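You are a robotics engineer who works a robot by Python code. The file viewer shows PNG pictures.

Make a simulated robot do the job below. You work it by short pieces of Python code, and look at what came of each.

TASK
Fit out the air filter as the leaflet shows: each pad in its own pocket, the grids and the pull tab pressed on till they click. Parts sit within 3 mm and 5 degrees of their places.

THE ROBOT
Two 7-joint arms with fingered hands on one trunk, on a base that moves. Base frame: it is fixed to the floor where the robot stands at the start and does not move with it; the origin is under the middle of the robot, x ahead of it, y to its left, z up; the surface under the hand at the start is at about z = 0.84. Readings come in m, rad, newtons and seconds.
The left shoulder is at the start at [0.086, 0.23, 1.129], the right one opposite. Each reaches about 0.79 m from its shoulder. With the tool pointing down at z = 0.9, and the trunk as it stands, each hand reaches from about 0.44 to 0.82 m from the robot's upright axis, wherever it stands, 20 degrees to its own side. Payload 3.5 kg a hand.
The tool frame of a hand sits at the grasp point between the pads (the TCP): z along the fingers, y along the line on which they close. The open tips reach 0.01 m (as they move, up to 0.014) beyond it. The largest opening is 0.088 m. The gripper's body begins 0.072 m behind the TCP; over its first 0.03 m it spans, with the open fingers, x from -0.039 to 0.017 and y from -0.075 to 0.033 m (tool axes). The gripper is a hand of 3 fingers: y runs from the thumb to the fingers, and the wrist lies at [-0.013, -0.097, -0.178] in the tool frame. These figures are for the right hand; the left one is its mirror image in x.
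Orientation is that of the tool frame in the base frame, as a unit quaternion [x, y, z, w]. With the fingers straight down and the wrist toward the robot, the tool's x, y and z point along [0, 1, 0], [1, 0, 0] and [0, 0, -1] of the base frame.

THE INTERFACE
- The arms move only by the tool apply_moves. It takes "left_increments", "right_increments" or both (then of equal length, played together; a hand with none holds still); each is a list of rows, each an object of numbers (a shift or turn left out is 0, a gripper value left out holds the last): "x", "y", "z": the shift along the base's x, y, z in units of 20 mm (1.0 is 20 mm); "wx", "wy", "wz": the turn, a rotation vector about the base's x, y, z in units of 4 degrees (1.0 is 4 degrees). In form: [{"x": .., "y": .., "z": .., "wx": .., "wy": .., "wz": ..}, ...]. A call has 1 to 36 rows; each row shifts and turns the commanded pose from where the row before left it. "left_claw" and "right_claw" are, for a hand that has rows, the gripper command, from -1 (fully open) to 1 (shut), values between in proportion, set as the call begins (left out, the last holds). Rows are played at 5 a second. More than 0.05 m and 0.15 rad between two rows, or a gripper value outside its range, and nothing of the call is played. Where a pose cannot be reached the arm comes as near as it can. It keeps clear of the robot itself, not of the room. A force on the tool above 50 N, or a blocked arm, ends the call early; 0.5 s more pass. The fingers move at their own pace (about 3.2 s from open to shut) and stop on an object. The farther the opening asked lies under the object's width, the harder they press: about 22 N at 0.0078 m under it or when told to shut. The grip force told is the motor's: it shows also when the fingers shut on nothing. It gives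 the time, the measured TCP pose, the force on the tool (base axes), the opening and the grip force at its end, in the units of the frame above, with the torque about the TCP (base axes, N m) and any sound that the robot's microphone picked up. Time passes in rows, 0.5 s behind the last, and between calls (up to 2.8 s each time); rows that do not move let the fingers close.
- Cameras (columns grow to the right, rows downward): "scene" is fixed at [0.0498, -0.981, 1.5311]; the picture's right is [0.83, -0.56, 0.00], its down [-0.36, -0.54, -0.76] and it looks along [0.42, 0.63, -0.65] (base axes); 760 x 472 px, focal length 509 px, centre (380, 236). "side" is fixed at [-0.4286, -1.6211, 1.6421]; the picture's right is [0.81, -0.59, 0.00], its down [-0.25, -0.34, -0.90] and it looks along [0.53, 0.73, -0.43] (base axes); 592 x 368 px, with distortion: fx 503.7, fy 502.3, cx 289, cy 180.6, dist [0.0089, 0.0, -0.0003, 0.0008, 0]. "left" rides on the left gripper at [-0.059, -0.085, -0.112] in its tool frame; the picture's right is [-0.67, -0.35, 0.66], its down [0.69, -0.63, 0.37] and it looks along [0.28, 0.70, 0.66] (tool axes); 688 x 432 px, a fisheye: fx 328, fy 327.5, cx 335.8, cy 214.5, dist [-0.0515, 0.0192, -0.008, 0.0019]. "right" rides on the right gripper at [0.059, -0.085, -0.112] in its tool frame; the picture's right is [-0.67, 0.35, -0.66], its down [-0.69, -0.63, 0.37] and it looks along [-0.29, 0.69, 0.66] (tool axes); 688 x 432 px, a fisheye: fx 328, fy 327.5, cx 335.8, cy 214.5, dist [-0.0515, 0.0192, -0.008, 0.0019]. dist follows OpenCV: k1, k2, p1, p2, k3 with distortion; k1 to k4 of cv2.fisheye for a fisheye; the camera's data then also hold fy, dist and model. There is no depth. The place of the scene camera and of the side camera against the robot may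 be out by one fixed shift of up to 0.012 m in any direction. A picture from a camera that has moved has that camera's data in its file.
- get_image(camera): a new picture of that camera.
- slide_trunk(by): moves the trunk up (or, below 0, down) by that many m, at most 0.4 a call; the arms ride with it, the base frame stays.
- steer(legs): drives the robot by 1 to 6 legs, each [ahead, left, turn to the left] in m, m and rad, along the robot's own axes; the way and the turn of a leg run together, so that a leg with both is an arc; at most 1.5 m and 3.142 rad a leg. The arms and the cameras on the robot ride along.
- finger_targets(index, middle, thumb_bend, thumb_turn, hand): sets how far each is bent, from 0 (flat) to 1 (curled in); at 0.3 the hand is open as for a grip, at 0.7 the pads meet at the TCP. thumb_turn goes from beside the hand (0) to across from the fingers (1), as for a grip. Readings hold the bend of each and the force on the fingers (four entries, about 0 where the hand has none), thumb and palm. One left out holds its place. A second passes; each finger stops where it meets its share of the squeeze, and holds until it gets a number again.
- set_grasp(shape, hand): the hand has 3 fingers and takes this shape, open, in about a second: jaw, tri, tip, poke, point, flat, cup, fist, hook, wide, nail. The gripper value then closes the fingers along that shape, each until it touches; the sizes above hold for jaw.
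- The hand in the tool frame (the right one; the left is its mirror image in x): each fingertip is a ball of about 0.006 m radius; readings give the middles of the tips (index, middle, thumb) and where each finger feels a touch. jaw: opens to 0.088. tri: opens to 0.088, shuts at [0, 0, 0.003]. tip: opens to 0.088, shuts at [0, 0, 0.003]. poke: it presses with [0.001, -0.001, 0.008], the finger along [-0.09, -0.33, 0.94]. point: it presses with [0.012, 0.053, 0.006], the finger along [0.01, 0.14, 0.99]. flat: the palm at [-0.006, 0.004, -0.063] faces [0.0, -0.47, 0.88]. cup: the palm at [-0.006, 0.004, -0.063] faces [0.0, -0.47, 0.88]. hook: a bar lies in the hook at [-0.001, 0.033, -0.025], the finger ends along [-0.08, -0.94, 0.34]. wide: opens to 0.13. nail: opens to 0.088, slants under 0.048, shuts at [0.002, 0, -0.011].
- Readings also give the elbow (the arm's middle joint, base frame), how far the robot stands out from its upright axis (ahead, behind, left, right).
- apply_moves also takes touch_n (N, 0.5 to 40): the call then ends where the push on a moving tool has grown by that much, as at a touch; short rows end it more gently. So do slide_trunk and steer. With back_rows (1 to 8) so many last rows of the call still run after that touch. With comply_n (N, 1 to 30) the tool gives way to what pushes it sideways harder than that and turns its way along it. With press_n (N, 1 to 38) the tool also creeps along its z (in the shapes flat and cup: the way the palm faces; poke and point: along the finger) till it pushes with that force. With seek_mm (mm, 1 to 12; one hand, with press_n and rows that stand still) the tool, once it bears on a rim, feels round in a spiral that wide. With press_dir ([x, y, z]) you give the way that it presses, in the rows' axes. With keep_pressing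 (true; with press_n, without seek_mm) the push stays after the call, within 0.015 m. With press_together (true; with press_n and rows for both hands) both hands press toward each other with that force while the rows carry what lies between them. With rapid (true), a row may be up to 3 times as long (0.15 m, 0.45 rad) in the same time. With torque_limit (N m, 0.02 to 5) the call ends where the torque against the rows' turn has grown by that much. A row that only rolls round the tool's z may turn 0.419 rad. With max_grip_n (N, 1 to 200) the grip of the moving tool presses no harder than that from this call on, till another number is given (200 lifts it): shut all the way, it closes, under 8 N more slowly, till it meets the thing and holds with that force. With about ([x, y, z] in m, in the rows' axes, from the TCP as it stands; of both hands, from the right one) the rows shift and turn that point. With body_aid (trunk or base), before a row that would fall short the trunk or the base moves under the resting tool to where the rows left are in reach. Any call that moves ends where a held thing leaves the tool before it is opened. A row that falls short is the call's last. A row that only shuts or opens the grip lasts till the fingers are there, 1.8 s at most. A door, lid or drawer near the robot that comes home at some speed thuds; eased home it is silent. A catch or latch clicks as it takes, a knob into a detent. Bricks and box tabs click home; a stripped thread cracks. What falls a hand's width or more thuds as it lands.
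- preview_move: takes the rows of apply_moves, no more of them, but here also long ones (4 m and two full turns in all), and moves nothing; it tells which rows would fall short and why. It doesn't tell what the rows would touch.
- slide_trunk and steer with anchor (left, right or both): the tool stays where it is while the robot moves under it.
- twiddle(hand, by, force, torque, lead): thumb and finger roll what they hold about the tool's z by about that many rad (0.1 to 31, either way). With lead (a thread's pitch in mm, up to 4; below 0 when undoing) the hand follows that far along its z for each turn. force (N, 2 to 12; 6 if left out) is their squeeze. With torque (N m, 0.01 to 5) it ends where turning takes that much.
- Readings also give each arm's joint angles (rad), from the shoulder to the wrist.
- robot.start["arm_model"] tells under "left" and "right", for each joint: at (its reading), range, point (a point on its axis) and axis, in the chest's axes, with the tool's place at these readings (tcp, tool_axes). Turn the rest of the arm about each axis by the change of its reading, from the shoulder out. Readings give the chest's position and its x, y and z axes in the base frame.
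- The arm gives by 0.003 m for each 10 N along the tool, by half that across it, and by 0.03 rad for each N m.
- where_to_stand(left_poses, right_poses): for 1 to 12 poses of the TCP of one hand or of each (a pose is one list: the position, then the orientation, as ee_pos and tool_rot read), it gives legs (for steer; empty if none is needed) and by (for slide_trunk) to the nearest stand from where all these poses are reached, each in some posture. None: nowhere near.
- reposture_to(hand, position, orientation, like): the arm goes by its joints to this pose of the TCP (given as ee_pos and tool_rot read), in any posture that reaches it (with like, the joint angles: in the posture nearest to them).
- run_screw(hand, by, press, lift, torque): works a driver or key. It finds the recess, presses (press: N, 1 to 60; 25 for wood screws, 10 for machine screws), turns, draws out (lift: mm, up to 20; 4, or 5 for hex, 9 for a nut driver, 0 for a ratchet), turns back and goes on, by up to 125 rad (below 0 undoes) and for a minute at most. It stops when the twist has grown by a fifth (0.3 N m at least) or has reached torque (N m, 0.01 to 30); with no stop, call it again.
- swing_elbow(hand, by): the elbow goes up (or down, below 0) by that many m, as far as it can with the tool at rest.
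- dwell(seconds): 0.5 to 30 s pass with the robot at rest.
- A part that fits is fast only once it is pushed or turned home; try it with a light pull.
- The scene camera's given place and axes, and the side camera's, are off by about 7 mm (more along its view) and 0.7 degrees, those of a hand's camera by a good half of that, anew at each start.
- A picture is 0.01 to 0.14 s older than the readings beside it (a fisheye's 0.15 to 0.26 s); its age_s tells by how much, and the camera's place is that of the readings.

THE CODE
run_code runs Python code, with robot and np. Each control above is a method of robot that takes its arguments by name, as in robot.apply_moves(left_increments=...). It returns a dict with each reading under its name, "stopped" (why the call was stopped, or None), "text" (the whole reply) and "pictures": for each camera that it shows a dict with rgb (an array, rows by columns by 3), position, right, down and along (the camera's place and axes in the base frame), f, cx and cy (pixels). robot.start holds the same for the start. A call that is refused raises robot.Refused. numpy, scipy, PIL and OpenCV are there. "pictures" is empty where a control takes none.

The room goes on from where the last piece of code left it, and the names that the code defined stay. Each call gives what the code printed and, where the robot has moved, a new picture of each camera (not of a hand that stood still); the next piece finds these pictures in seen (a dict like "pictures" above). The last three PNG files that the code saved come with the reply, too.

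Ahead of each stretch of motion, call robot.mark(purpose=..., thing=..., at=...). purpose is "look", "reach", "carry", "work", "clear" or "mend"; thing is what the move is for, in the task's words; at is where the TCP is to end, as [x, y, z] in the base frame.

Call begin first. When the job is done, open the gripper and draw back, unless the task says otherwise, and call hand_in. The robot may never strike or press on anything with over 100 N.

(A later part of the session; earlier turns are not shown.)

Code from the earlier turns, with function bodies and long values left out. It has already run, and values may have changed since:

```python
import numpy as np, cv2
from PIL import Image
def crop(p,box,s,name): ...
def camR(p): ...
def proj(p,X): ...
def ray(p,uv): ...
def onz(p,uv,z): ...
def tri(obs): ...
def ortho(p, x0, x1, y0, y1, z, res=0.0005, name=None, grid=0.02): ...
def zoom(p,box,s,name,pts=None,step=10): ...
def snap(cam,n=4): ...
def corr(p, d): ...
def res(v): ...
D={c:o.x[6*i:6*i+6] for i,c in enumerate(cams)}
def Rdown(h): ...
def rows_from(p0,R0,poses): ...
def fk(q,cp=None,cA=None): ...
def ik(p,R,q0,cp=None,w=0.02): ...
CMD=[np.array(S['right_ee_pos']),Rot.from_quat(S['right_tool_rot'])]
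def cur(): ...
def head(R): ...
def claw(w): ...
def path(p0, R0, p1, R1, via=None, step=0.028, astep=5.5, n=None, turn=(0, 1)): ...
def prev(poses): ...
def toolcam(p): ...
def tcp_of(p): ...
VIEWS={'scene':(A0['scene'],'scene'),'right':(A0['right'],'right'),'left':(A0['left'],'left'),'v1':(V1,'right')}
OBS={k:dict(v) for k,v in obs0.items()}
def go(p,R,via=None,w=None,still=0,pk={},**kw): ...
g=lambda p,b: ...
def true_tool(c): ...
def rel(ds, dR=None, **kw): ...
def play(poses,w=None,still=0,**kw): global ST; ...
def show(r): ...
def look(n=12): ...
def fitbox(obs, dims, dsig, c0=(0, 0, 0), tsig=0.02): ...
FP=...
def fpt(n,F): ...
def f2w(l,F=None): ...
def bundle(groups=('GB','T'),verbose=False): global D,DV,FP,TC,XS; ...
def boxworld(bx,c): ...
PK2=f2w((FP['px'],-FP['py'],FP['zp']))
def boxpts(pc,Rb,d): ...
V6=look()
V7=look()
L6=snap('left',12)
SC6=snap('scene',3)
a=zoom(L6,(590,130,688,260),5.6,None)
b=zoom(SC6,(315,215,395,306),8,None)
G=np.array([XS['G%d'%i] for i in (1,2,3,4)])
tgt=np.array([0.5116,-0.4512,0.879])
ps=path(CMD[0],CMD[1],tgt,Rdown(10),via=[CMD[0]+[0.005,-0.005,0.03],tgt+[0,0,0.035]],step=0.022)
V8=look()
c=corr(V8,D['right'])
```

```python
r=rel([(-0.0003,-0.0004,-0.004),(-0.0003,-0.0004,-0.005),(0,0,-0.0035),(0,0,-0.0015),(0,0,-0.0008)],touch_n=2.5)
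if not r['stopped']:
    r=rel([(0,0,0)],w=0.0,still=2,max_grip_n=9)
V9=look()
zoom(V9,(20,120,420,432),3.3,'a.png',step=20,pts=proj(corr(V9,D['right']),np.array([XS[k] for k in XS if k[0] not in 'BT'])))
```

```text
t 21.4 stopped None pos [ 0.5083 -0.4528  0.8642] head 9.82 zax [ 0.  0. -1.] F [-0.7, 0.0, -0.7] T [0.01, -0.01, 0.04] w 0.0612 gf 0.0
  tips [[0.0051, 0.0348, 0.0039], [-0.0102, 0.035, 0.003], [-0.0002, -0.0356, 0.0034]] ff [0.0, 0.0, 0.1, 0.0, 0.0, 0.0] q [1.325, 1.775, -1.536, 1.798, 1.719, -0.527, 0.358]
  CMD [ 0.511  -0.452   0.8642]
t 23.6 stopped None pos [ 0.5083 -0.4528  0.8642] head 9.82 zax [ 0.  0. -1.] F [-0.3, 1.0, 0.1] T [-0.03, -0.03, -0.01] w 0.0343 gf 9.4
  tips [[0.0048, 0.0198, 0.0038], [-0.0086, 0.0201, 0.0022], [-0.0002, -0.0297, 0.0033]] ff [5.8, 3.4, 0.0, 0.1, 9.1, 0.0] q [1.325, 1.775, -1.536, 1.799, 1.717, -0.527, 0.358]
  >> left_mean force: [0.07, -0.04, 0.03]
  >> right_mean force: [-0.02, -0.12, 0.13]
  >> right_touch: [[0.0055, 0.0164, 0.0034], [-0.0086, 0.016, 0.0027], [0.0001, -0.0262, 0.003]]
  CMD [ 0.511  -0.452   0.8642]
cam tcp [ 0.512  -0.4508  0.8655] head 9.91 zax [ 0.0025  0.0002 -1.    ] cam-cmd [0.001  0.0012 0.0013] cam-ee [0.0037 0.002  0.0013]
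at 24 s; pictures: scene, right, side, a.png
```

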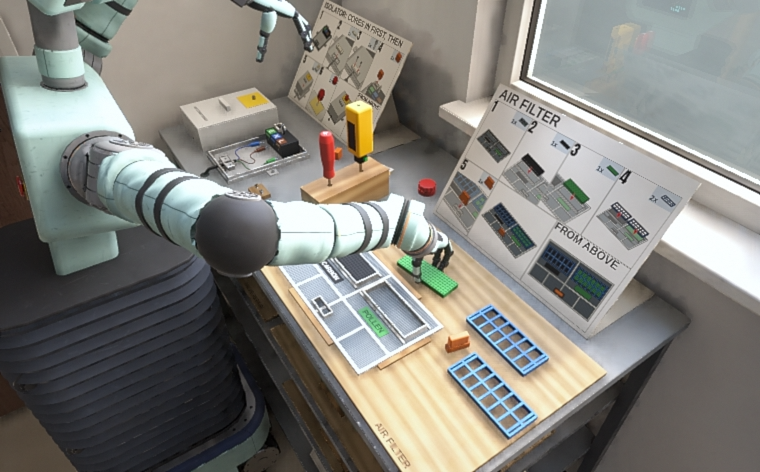

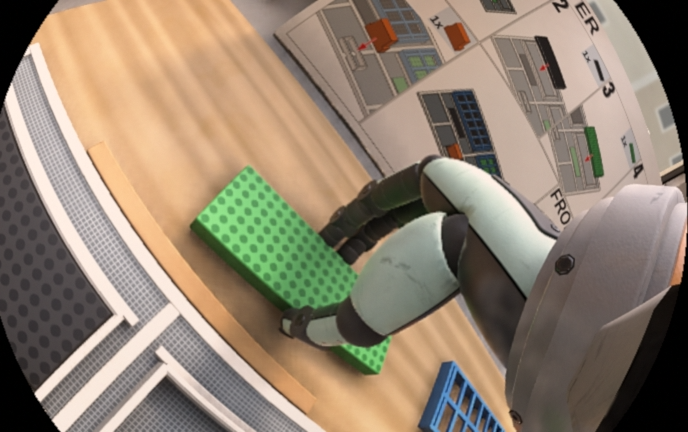

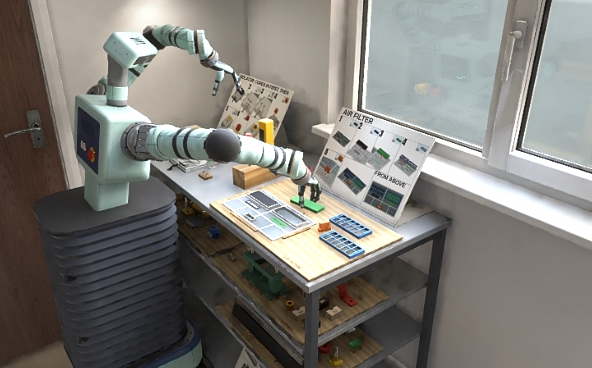

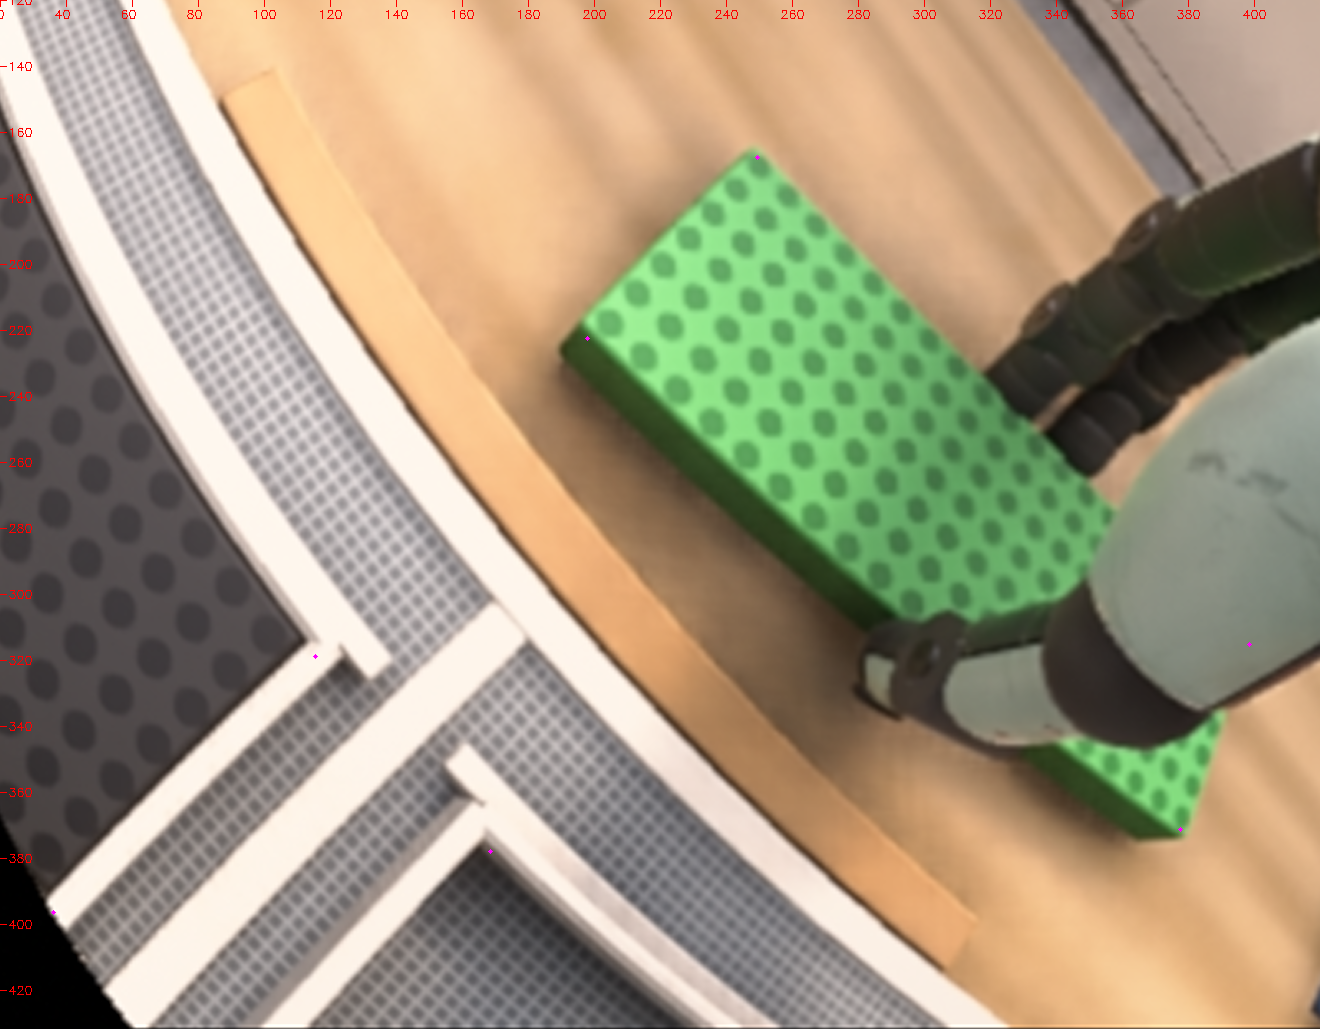

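```python
ob9=[((1,1,0),(248.3,164.5)),((-1,1,0),(196.3,217.6)),((-1,1,1),(189.3,226.2)),((-1,-1,0),(378.5,373.7)),((-1,-1,1),(364.8,374.6))]
bx=fitbox(ob9,(0.040,0.118,0.010),(0.0002,0.0005,0.001),tsig=0.01)
tgt=np.array([PK2[0]-bx[0]-0.0005,PK2[1]-bx[1],0.886]); hd=np.degrees(FP['yaw']-bx[5])-0.1; print(tgt,hd)
robot.mark(purpose='carry',thing='pollen pad',at=[float(tgt[0]),float(tgt[1]),0.878])
ps=path(CMD[0],CMD[1],tgt,Rdown(hd),via=[CMD[0]+[0,0,0.055],tgt+[0.01,0,0.03]],step=0.02,turn=(0.1,0.95))
prev(ps); play(ps,still=1)
V10=look(); c=corr(V10,D['right'])
FN=[a+b for a in 'FPQLMS' for b in '1234']
def fpts(): return np.array([fpt(n,FP) for n in FN])
zoom(V10,(0,0,688,432),2,'a.png',step=50,pts=proj(c,fpts()))
zoom(V10,(130,130,420,420),4.4,'b.png',pts=proj(c,fpts()))
```

```text
centre [-0.0061  0.0019  0.0001] rot deg [ 0.1638  0.0593 -1.0149] dims [0.04  0.118 0.01 ] res [ 0.2  0.2  0.   0.1 -0.3 -0.2  0.1  0.1  0.  -0.2]
[ 0.4087 -0.4933  0.886 ] 0.753532719854085
every row is in reach
right fingertips at the last pose, as now bent (base frame): [[0.427, -0.488, 0.882], [0.427, -0.502, 0.883], [0.377, -0.494, 0.882]]
t 26.1 stopped None pos [ 0.4074 -0.4946  0.8855] head 0.81 zax [ 0.     -0.0028 -1.    ] F [-0.9, 0.9, -0.4] T [0.01, 0.0, 0.01] w 0.0341 gf 9.1
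  tips [[0.0051, 0.0184, 0.0039], [-0.0086, 0.0201, 0.0022], [-0.0002, -0.0297, 0.0033]] ff [5.9, 3.6, 0.1, 0.0, 9.2, 0.0] q [1.316, 2.128, -1.637, 2.07, 1.604, -0.443, 0.473]
  >> right_touch: [[0.0055, 0.0167, 0.0041], [-0.0091, 0.0162, 0.0026], [-0.0002, -0.0263, 0.0028]]
  CMD [ 0.4087 -0.4933  0.886 ]
cam tcp [ 0.4097 -0.4929  0.8867] head 0.77 zax [ 0.0013 -0.0005 -1.    ] cam-cmd [0.0011 0.0004 0.0007] cam-ee [0.0023 0.0017 0.0012]
at 26 s; pictures: scene, right, side, a.png, b.png
```

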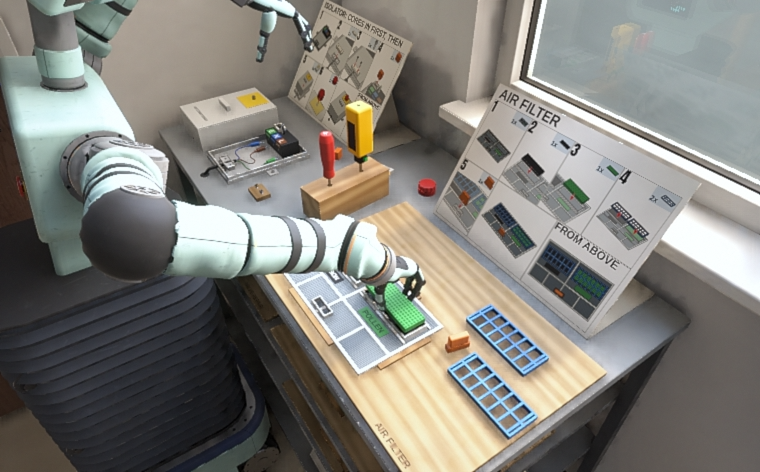

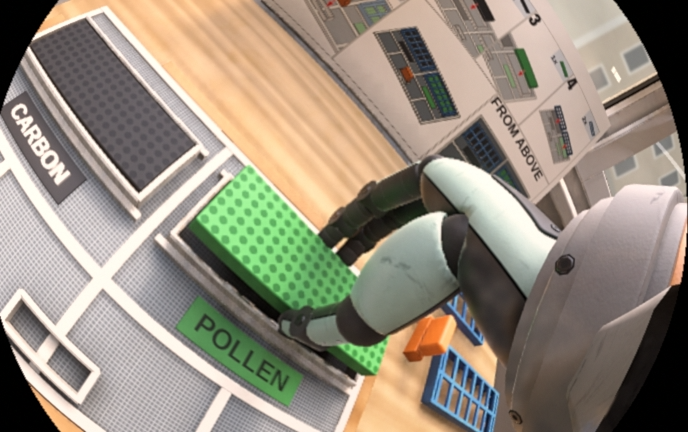

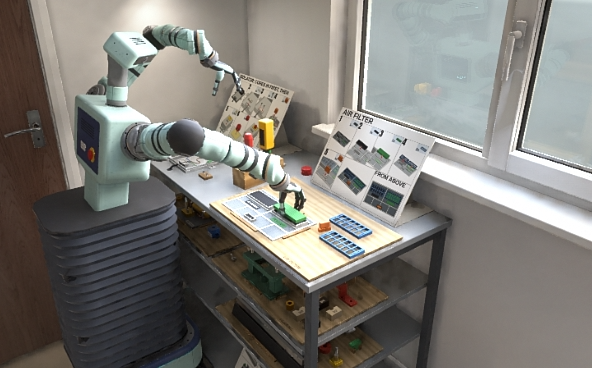

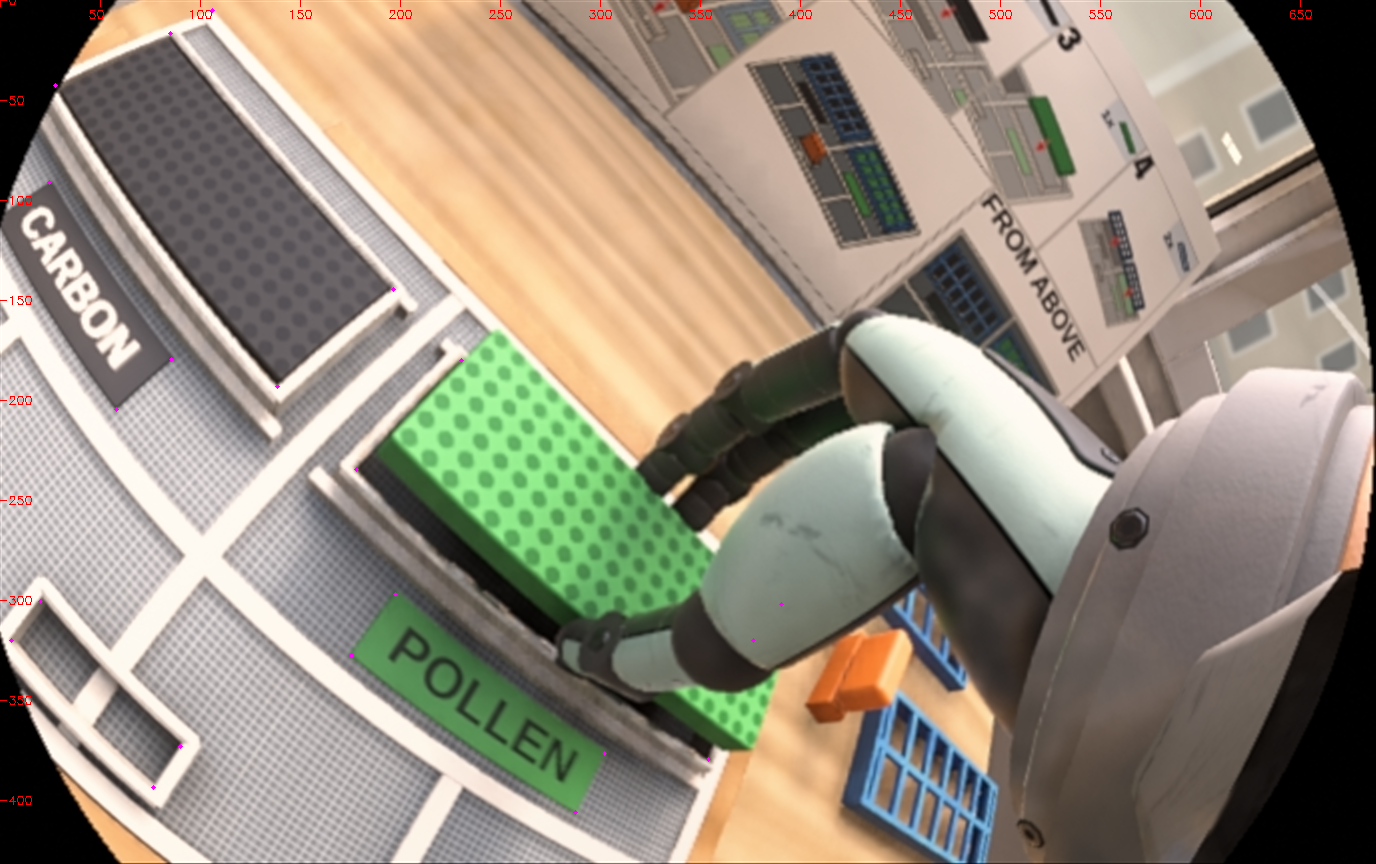

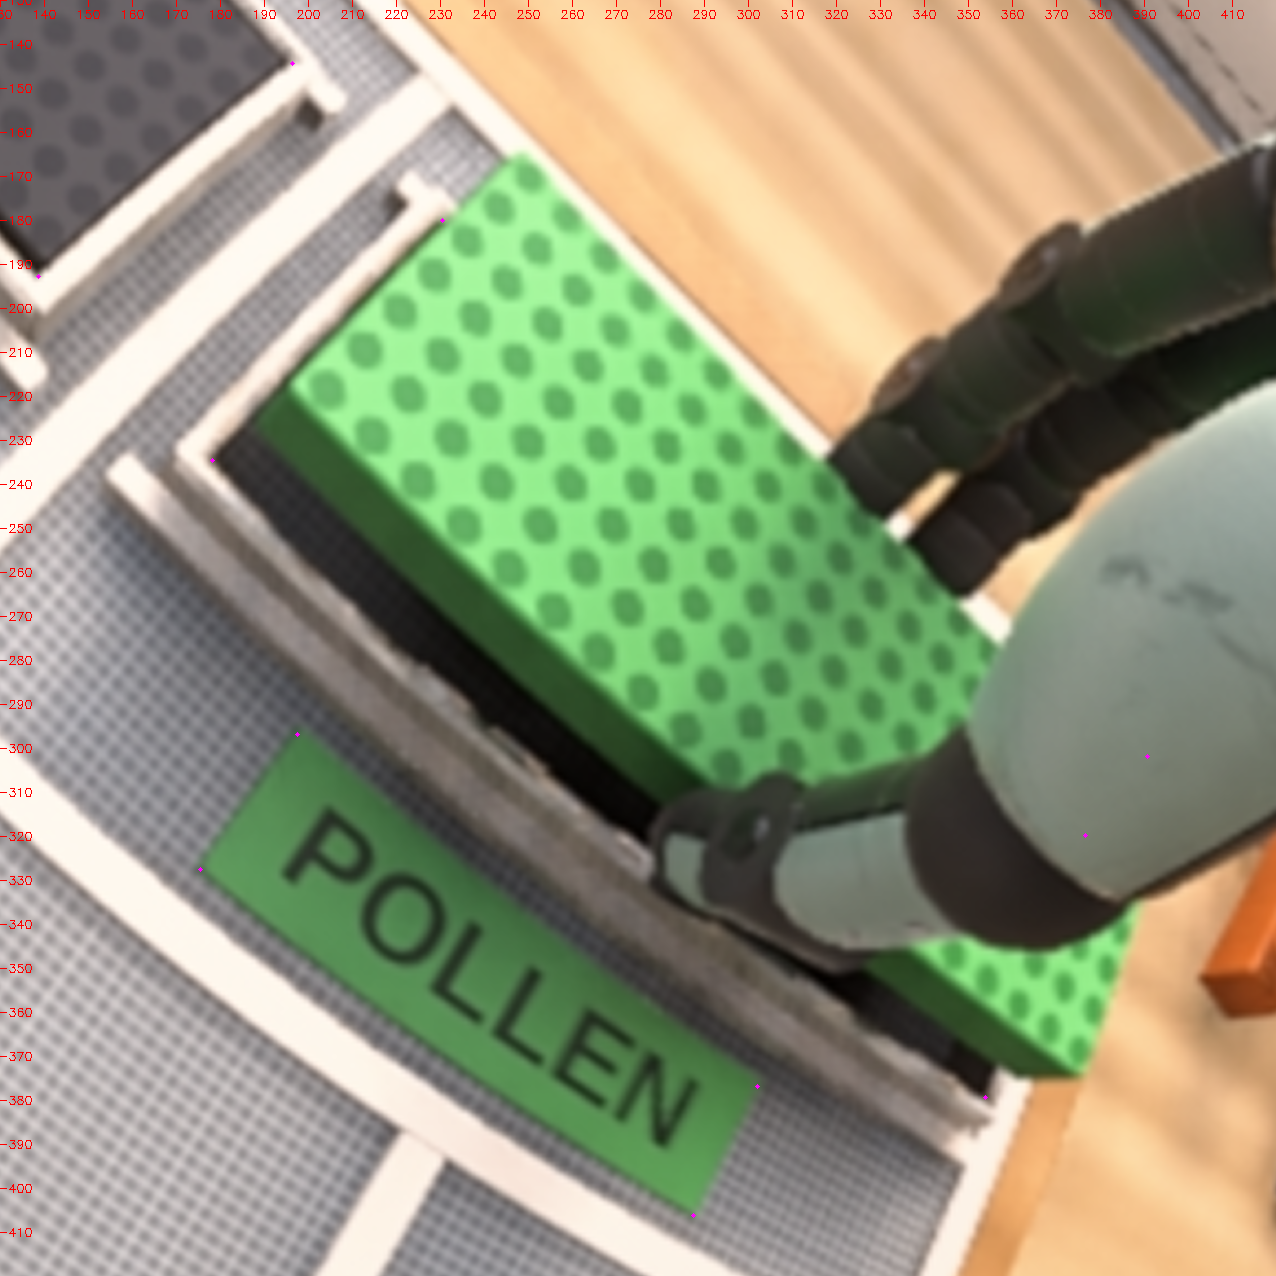

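```python
VIEWS['v10']=(V10,'right'); VIEWS['v7']=(V7,'right')
def addobs(v,d):
    for k,uv in d.items(): OBS.setdefault(k,{})[v]=uv
addobs('v10',dict(P4=(196,143.6),P3=(138.7,192.6),Q2=(178,233.4),Q3=(353.8,380),M1=(197.7,295.5),M2=(174.8,327.2),M3=(287.8,406.6),M4=(302.4,376.2),L3=(58.3,204.3),L4=(85.8,179),P1=(85,17)))
addobs('v7',dict(P1=(240.3,175),P2=(188.3,229.4),P3=(365.3,377.8),L1=(207.5,292.8),L2=(184.6,325.2),L3=(298.6,405.3),L4=(313.4,374.6),F1=(242.3,137.2)))
bundle()
ob10=[((1,1,0),(248.3,164.3)),((-1,1,0),(195.2,217.2)),((-1,1,1),(187.8,225.6)),((-1,-1,0),(376.3,374.5)),((-1,-1,1),(362.3,375.2))]
bx=fitbox(ob10,(0.040,0.118,0.010),(0.0002,0.0005,0.001),tsig=0.01); pc,Rb=boxworld(bx,DV['v10']); print('now',pc,Rb.as_euler('xyz',degrees=True))
PK1=f2w((FP['px'],FP['py'],FP['zp'])); PK2=f2w((FP['px'],-FP['py'],FP['zp'])); print(PK1,PK2,np.degrees(FP['yaw']),'tool',true_tool(DV['v10'])[0])
zoom(V10,(0,280,130,420),8,'a.png',pts=proj(DV['v10'],fpts()))
zoom(V10,(390,285,520,432),8,'b.png')
```

```text
cost 71.7126595872542 344
[[-0.0062 -0.0076  0.0104 -0.0009  0.0027 -0.0018]
 [ 0.0014 -0.0003 -0.0066 -0.0029  0.0027 -0.0007]
 [ 0.0001 -0.0004  0.0036  0.0001 -0.0007 -0.0003]
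 [ 0.0013  0.     -0.0003 -0.0014  0.0024  0.0012]
 [-0.0016  0.0002  0.0003 -0.0035 -0.0003  0.0009]
 [ 0.0001 -0.0005 -0.0003  0.0023 -0.0012 -0.0017]
 [ 0.0016 -0.0007 -0.0007  0.0013  0.0024 -0.0008]
 [ 0.     -0.0004 -0.0002  0.0008  0.0003 -0.0002]
 [ 0.0004  0.0002 -0.0002  0.001  -0.0009  0.0008]
 [-0.0023  0.0002  0.0023 -0.0001 -0.0022 -0.0011]]
{'cx': 0.3679, 'cy': -0.4172, 'yaw': -0.0032, 'FX': 0.085, 'FY': 0.1497, 'zr': 0.8585, 'zf': 0.8579, 'zp': 0.868, 'zs': 0.8651, 'px': 0.0353, 'py': 0.0738, 'pw': 0.0215, 'pl': 0.0605, 'lx': -0.008, 'lw': 0.0096, 'll': 0.0348, 'sx': -0.0658, 'sw': 0.0057, 'sl': 0.02}
v10 {'L3': (-0.5, -0.1), 'L4': (0.1, 0.0), 'P1': (0.2, -0.3), 'P3': (-0.1, -0.2), 'P4': (0.3, 0.4), 'Q2': (-0.1, 0.5), 'Q3': (0.4, -0.7), 'M1': (-0.2, 0.4), 'M2': (0.2, -0.2), 'M3': (-0.2, -0.4), 'M4': (-0.0, 0.2)}
v7 {'F1': (0.0, 0.8), 'L1': (0.0, 0.3), 'L2': (-0.0, -0.1), 'L3': (0.1, -0.1), 'L4': (-0.1, 0.1), 'P1': (0.2, -0.2), 'P2': (-0.3, -0.1), 'P3': (-0.1, -0.6)}
centre [-0.0063  0.0024 -0.0004] rot deg [ 0.4108 -0.2525 -1.3861] dims [0.0401 0.1178 0.0103] res [-0.1  0.1  0.  -0.1  0.  -0.   0.1  0.1 -0.  -0.1]
now [ 0.4034 -0.4907  0.8865] [ 0.4708 -0.338  -0.5883]
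[ 0.4034 -0.3436  0.868 ] [ 0.403  -0.4911  0.868 ] -0.18222648775960482 tool [ 0.4097 -0.493   0.887 ]
at 26 s; pictures: a.png, b.png
```

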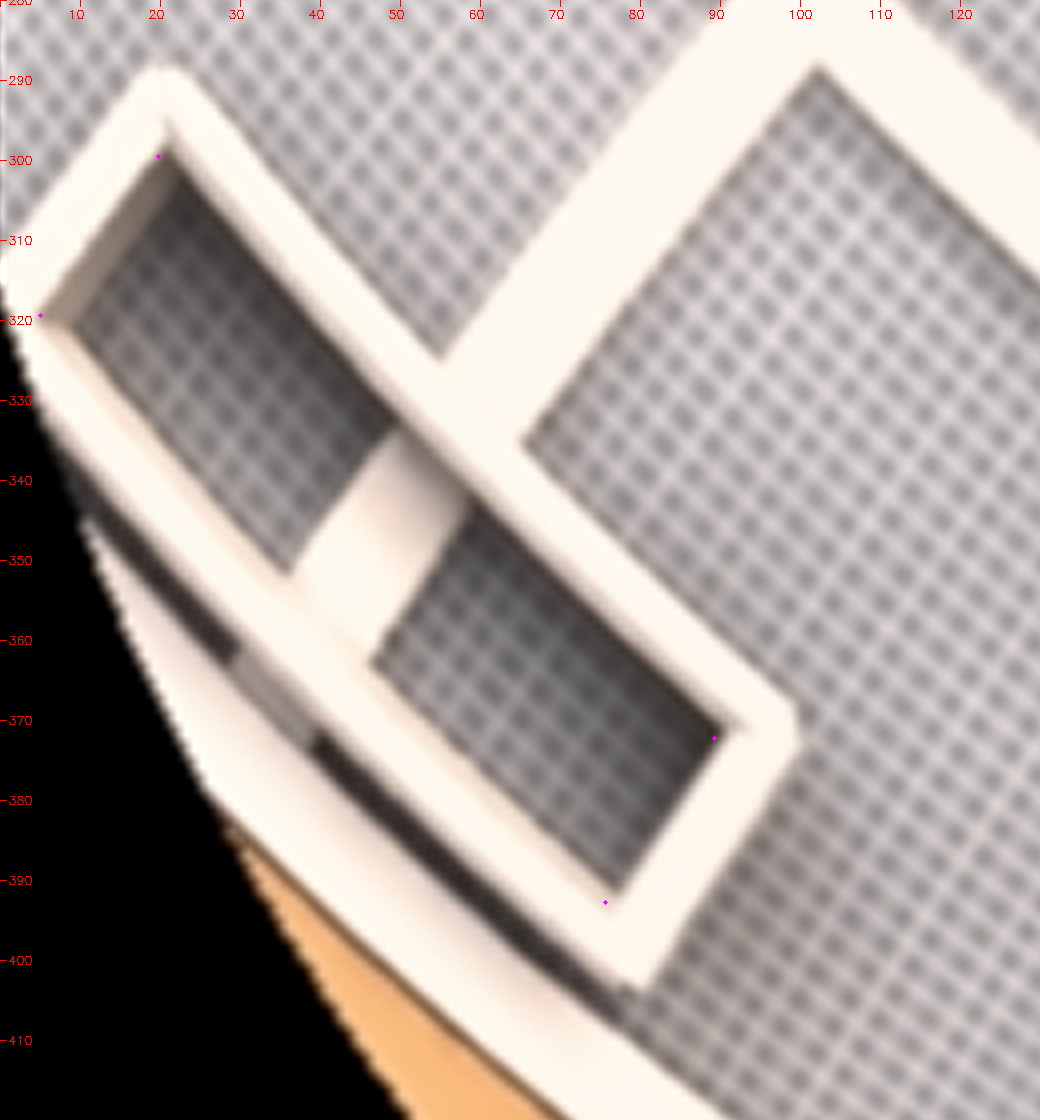

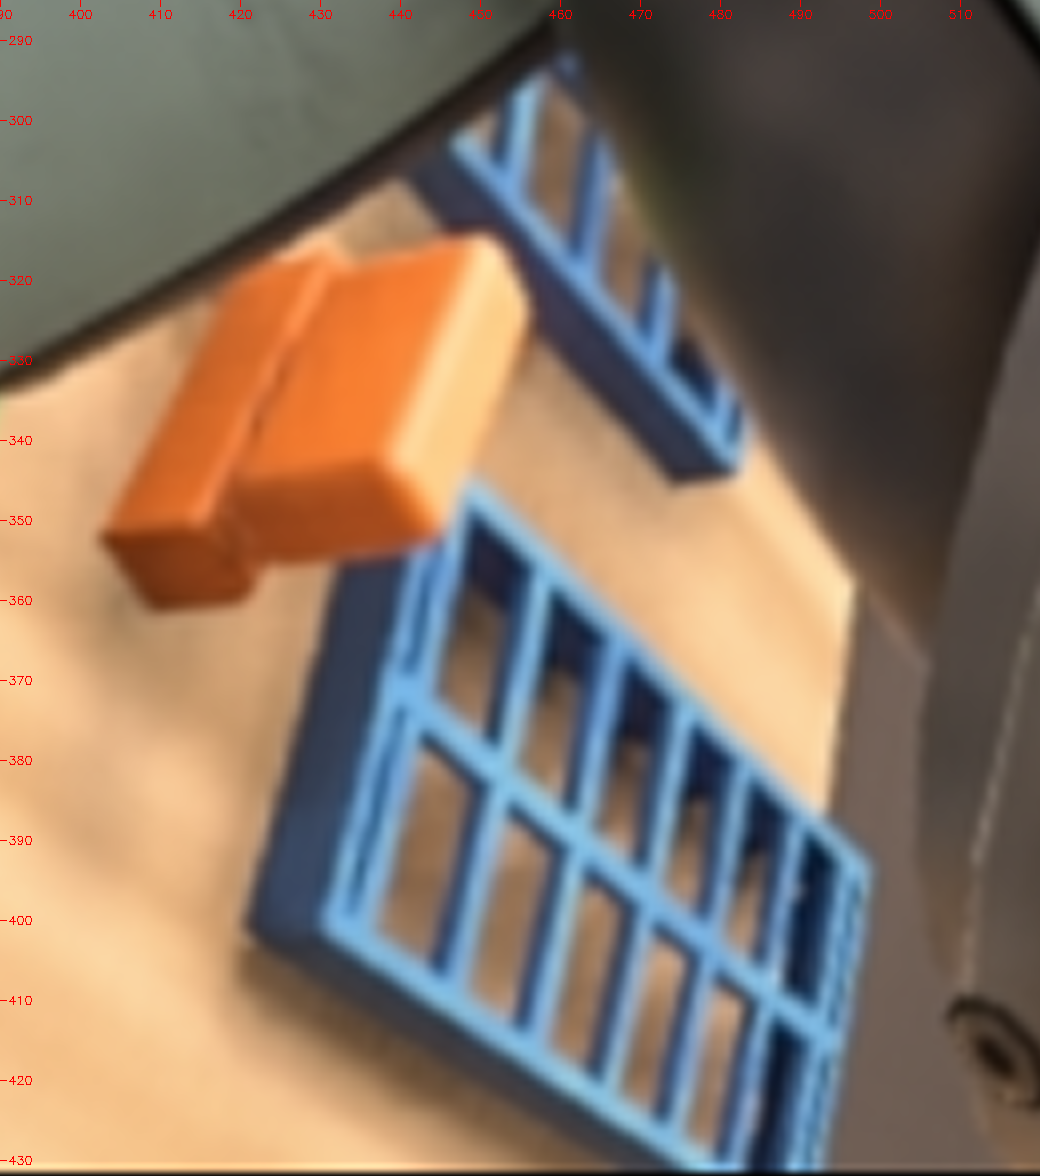

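```python
r=rel([(-0.0002,-0.0002,-0.003),(-0.0001,-0.0002,-0.0025),(0,0,-0.0015)]+[(0,0,-0.0008)]*8,dR=[(0,0,0.2),(0,0,0.2)],touch_n=2)
V11=look(); SC=snap('scene',3)
a=zoom(V11,(150,140,410,400),3.5,None); b=zoom(SC,(350,265,441,356),10,None)
Image.fromarray(np.hstack([a,b])).save('a.png')
```

```text
t 27.9 stopped stopped in row 7 (right hand): the force on the tool changed by as much as was asked; the commanded pose now lies on the row's line, as far along as the tool got pos [ 0.4067 -0.4934  0.8784] head 0.81 zax [ 0.     -0.0028 -1.    ] F [0.0, 0.5, 0.7] T [-0.05, -0.05, 0.02] w 0.0341 gf 8.8
  tips [[0.0051, 0.0184, 0.0039], [-0.0086, 0.0201, 0.0022], [-0.0002, -0.0297, 0.0033]] ff [5.8, 3.7, 0.1, 0.1, 9.2, 0.0] q [1.302, 2.117, -1.649, 2.068, 1.562, -0.414, 0.494]
  >> right_touch: [[0.0048, 0.0159, 0.0036], [-0.0095, 0.0159, 0.0037], [-0.0001, -0.026, 0.0033]]
  CMD [ 0.4084 -0.4937  0.8789]
cam tcp [ 0.4072 -0.4928  0.8796] head 0.99 zax [ 0.0004 -0.0039 -1.    ] cam-cmd [-0.0012  0.001   0.0007] cam-ee [0.0005 0.0006 0.0012]
at 28 s; pictures: scene, right, side, a.png
```

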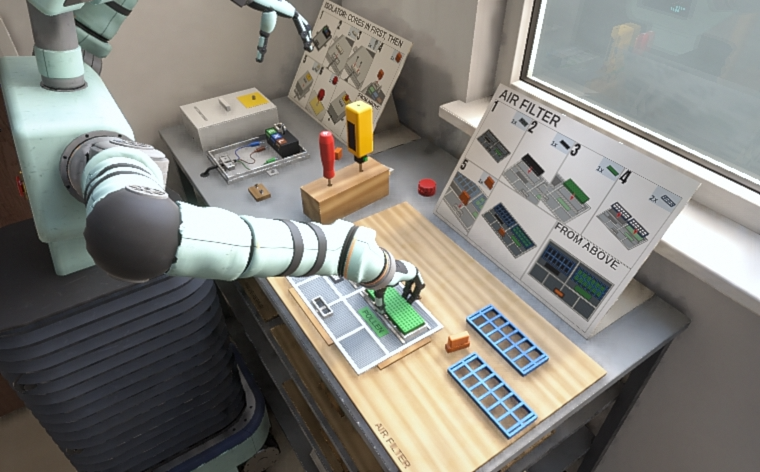

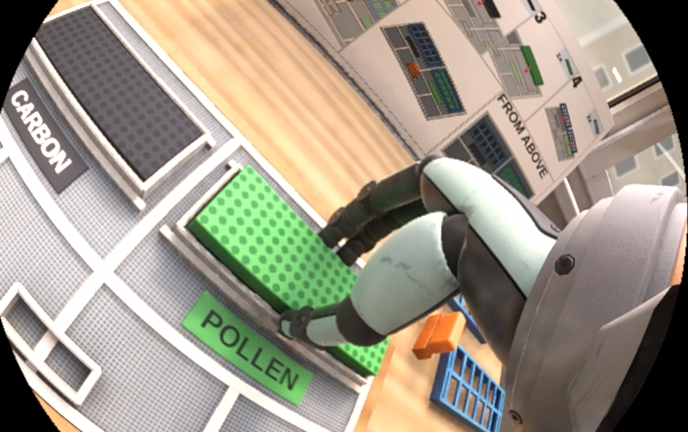

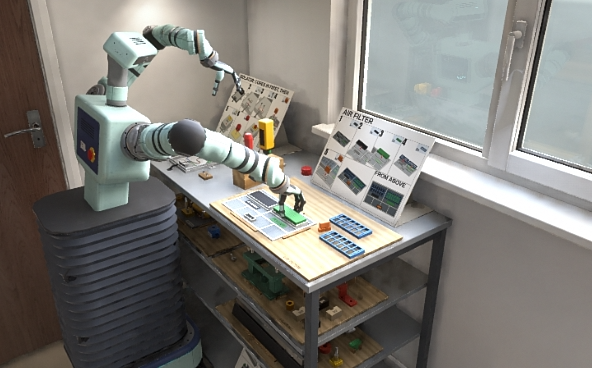

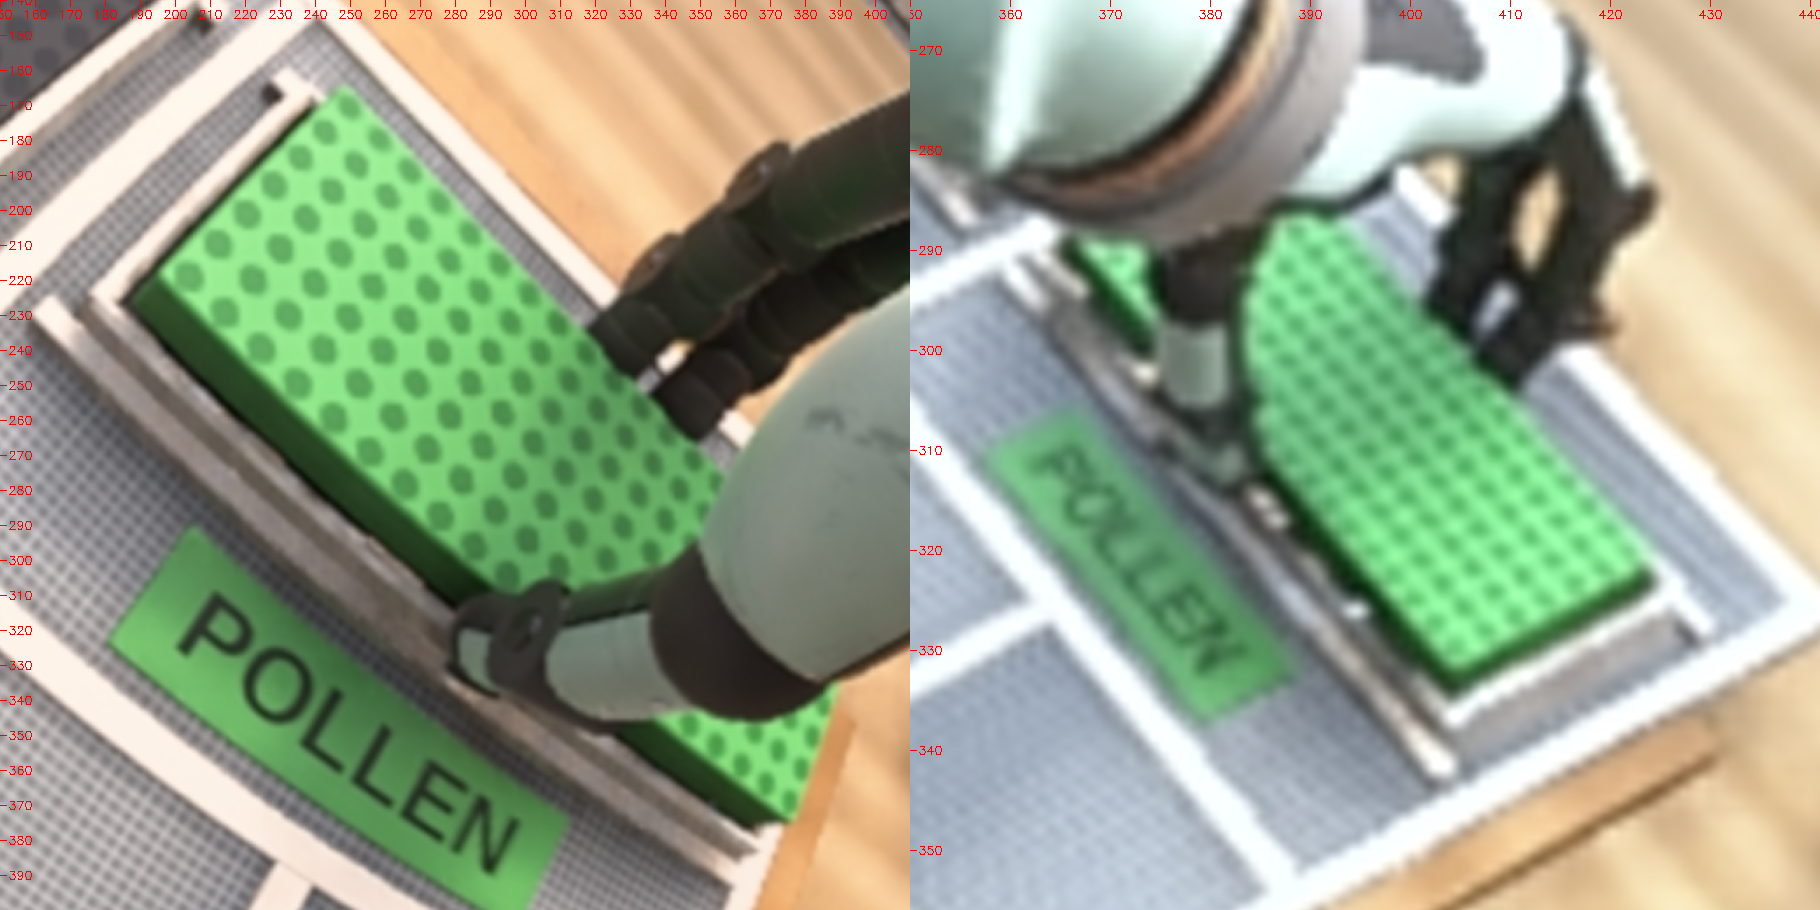

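```python
robot.mark(purpose='clear',thing='pollen pad',at=[0.4084,-0.4937,0.885])
r=rel([(0,0,0),(0,0,0),(0,0,0.002),(0,0,0.004)],w=0.076)
V12=look(); SC=snap('scene',3)
a=zoom(V12,(150,140,410,400),2.8,None); b=zoom(SC,(350,265,441,356),8,None)
Image.fromarray(np.hstack([a,b])).save('a.png')
print(tri([(DV['v10'],(430,400.5)),(DV['scene'],(447.2,367.6))]))
print(tri([(DV['v10'],(499,393.5)),(DV['scene'],(537.6,415.7))]))
ortho(corr(SC,D['scene']),0.38,0.58,-0.80,-0.56,0.8632,0.0002,'b.png',0.02)
```

```text
t 30.2 stopped None pos [ 0.4063 -0.4942  0.8839] head 1.13 zax [ 0.  0. -1.] F [0.0, -0.1, 0.8] T [0.04, 0.0, 0.02] w 0.0772 gf 0.1
  tips [[0.0058, 0.0443, 0.0042], [-0.0097, 0.0435, 0.0033], [0.0, -0.0453, 0.0019]] ff [0.0, 0.1, 0.0, 0.0, 0.0, 0.0] q [1.307, 2.128, -1.637, 2.068, 1.618, -0.431, 0.45]
  CMD [ 0.4084 -0.4937  0.8849]
cam tcp [ 0.4084 -0.4931  0.8846] head 1.36 zax [ 0.0023  0.0009 -1.    ] cam-cmd [ 0.0001  0.0007 -0.0003] cam-ee [0.0021 0.0011 0.0007]
(array([ 0.4023, -0.6368,  0.8628]), [array([-0.,  0.]), array([ 0., -0.])])
(array([ 0.4581, -0.7718,  0.8629]), [array([-0.2,  0.4]), array([ 0.2, -0.3])])
at 30 s; pictures: scene, right, side, a.png, b.png
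```

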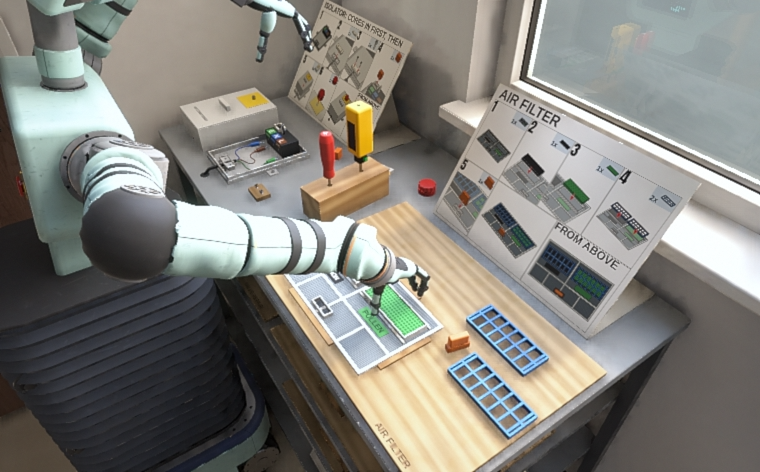

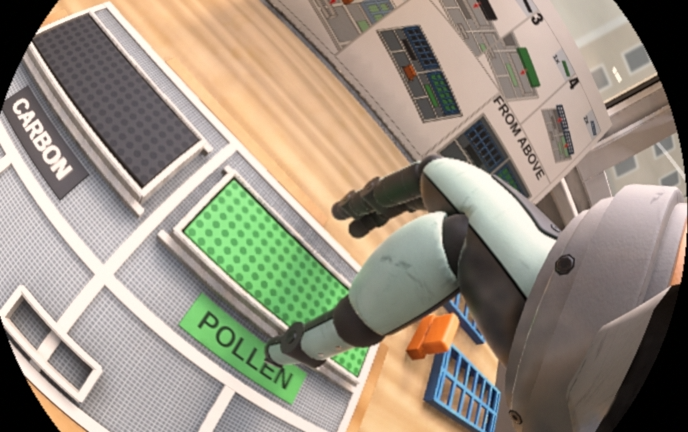

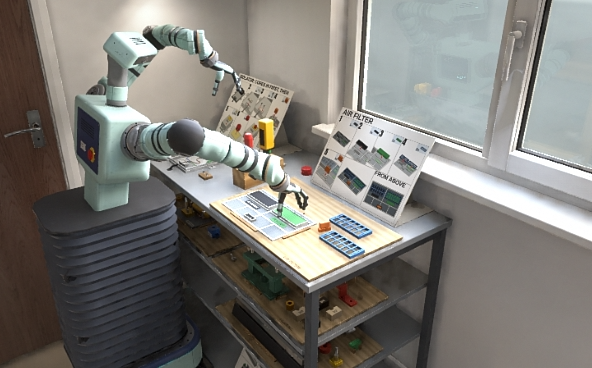

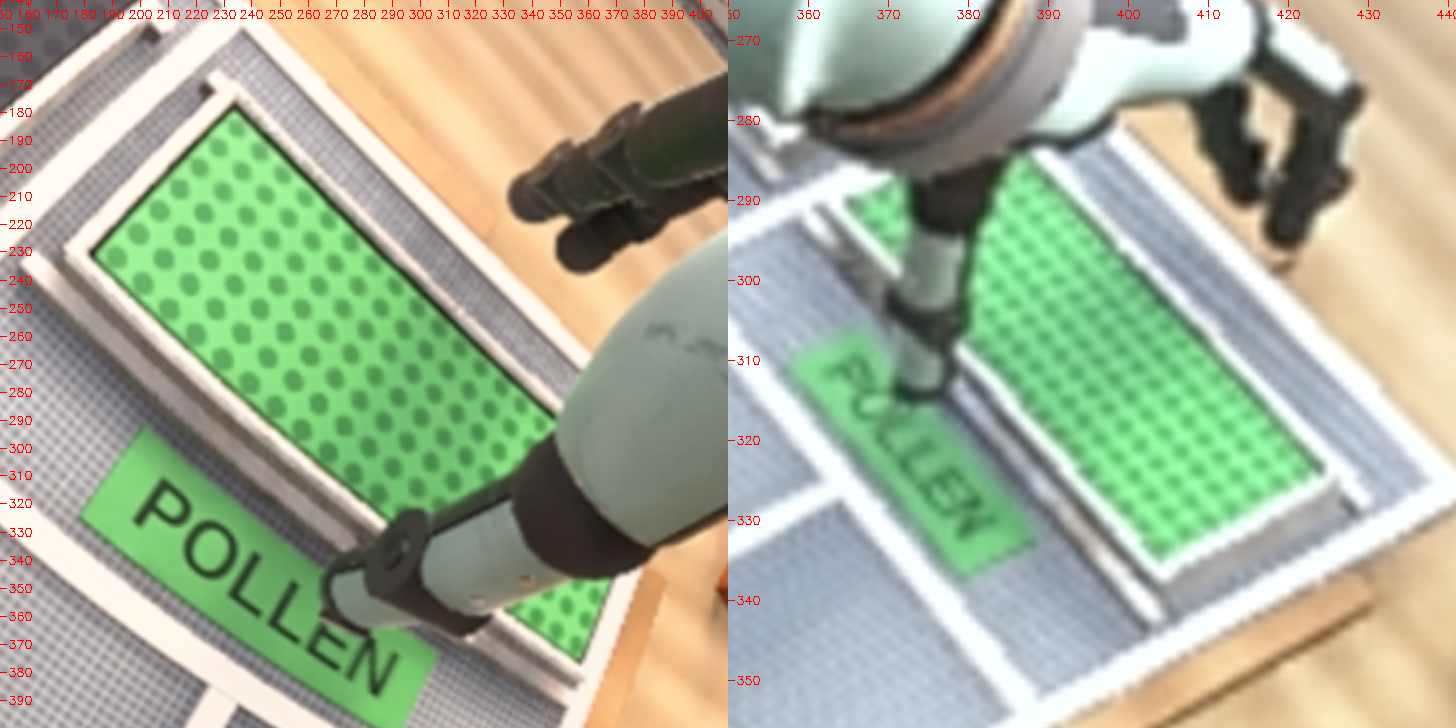

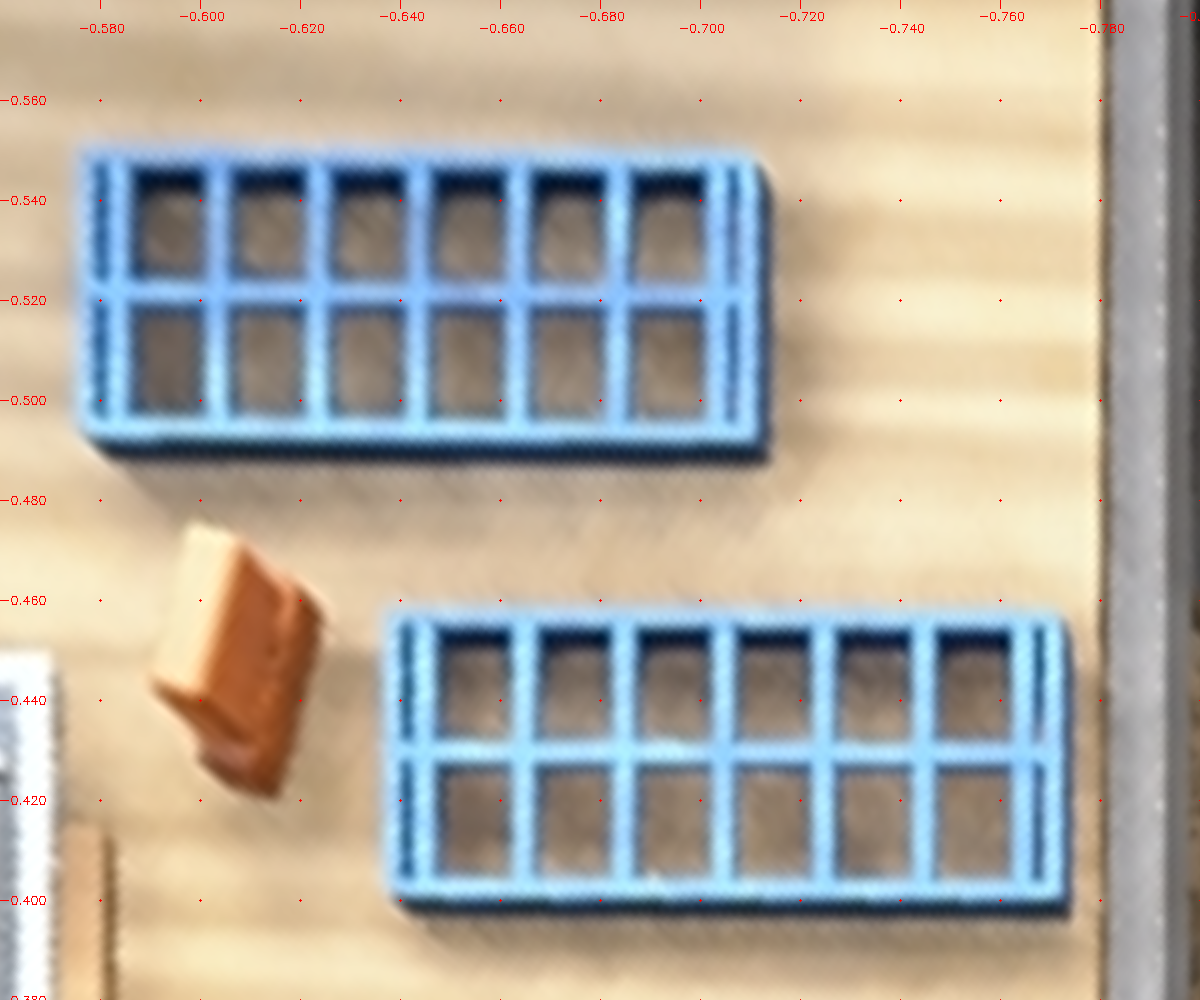

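```python
robot.mark(purpose='reach',thing='first grid',at=[0.525,-0.6445,0.864])
tgt=np.array([0.525,-0.6445,0.880])
ps=path(CMD[0],CMD[1],tgt,Rdown(0.3),via=[CMD[0]+[0.02,-0.01,0.045],tgt+[0,0,0.065]],step=0.024)
prev(ps); print(np.array([p for p,R in ps])); play(ps,still=1)
V13=look(); c=corr(V13,D['right'])
zoom(V13,(0,60,440,432),3,'a.png',step=20,pts=proj(c,fpts()))
ortho(c,0.40,0.58,-0.73,-0.55,0.863,0.00025,'b.png',0.02)
```

```text
every row is in reach
right fingertips at the last pose, as now bent (base frame): [[0.567, -0.638, 0.875], [0.567, -0.653, 0.876], [0.478, -0.644, 0.877]]
[[ 0.4126 -0.4967  0.8924]
 [ 0.4197 -0.5037  0.9008]
 [ 0.4292 -0.5145  0.9087]
 [ 0.4405 -0.5283  0.9151]
 [ 0.4529 -0.5443  0.9199]
 [ 0.4659 -0.5617  0.9229]
 [ 0.4791 -0.5796  0.9238]
 [ 0.4918 -0.5973  0.9223]
 [ 0.5036 -0.6139  0.9182]
 [ 0.5137 -0.6282  0.9109]
 [ 0.5209 -0.6385  0.9006]
 [ 0.5243 -0.6435  0.889 ]
 [ 0.525  -0.6445  0.88  ]]
t 33.7 stopped None pos [ 0.5239 -0.646   0.8794] head 0.40 zax [ 0.0057  0.     -1.    ] F [0.9, -0.3, 0.0] T [-0.04, 0.02, -0.02] w 0.0772 gf 0.1
  tips [[0.0058, 0.0443, 0.0042], [-0.0097, 0.0435, 0.0033], [0.0, -0.0453, 0.0019]] ff [0.1, 0.1, 0.1, 0.0, 0.0, 0.0] q [1.246, 1.663, -1.545, 1.04, 2.656, -0.759, -0.503]
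  CMD [ 0.525  -0.6445  0.88  ]
cam tcp [ 0.5244 -0.6455  0.8818] head 0.50 zax [ 0.0079 -0.0016 -1.    ] cam-cmd [-0.0006 -0.001   0.0018] cam-ee [0.0005 0.0005 0.0024]
at 34 s; pictures: scene, right, side, a.png, b.png
```

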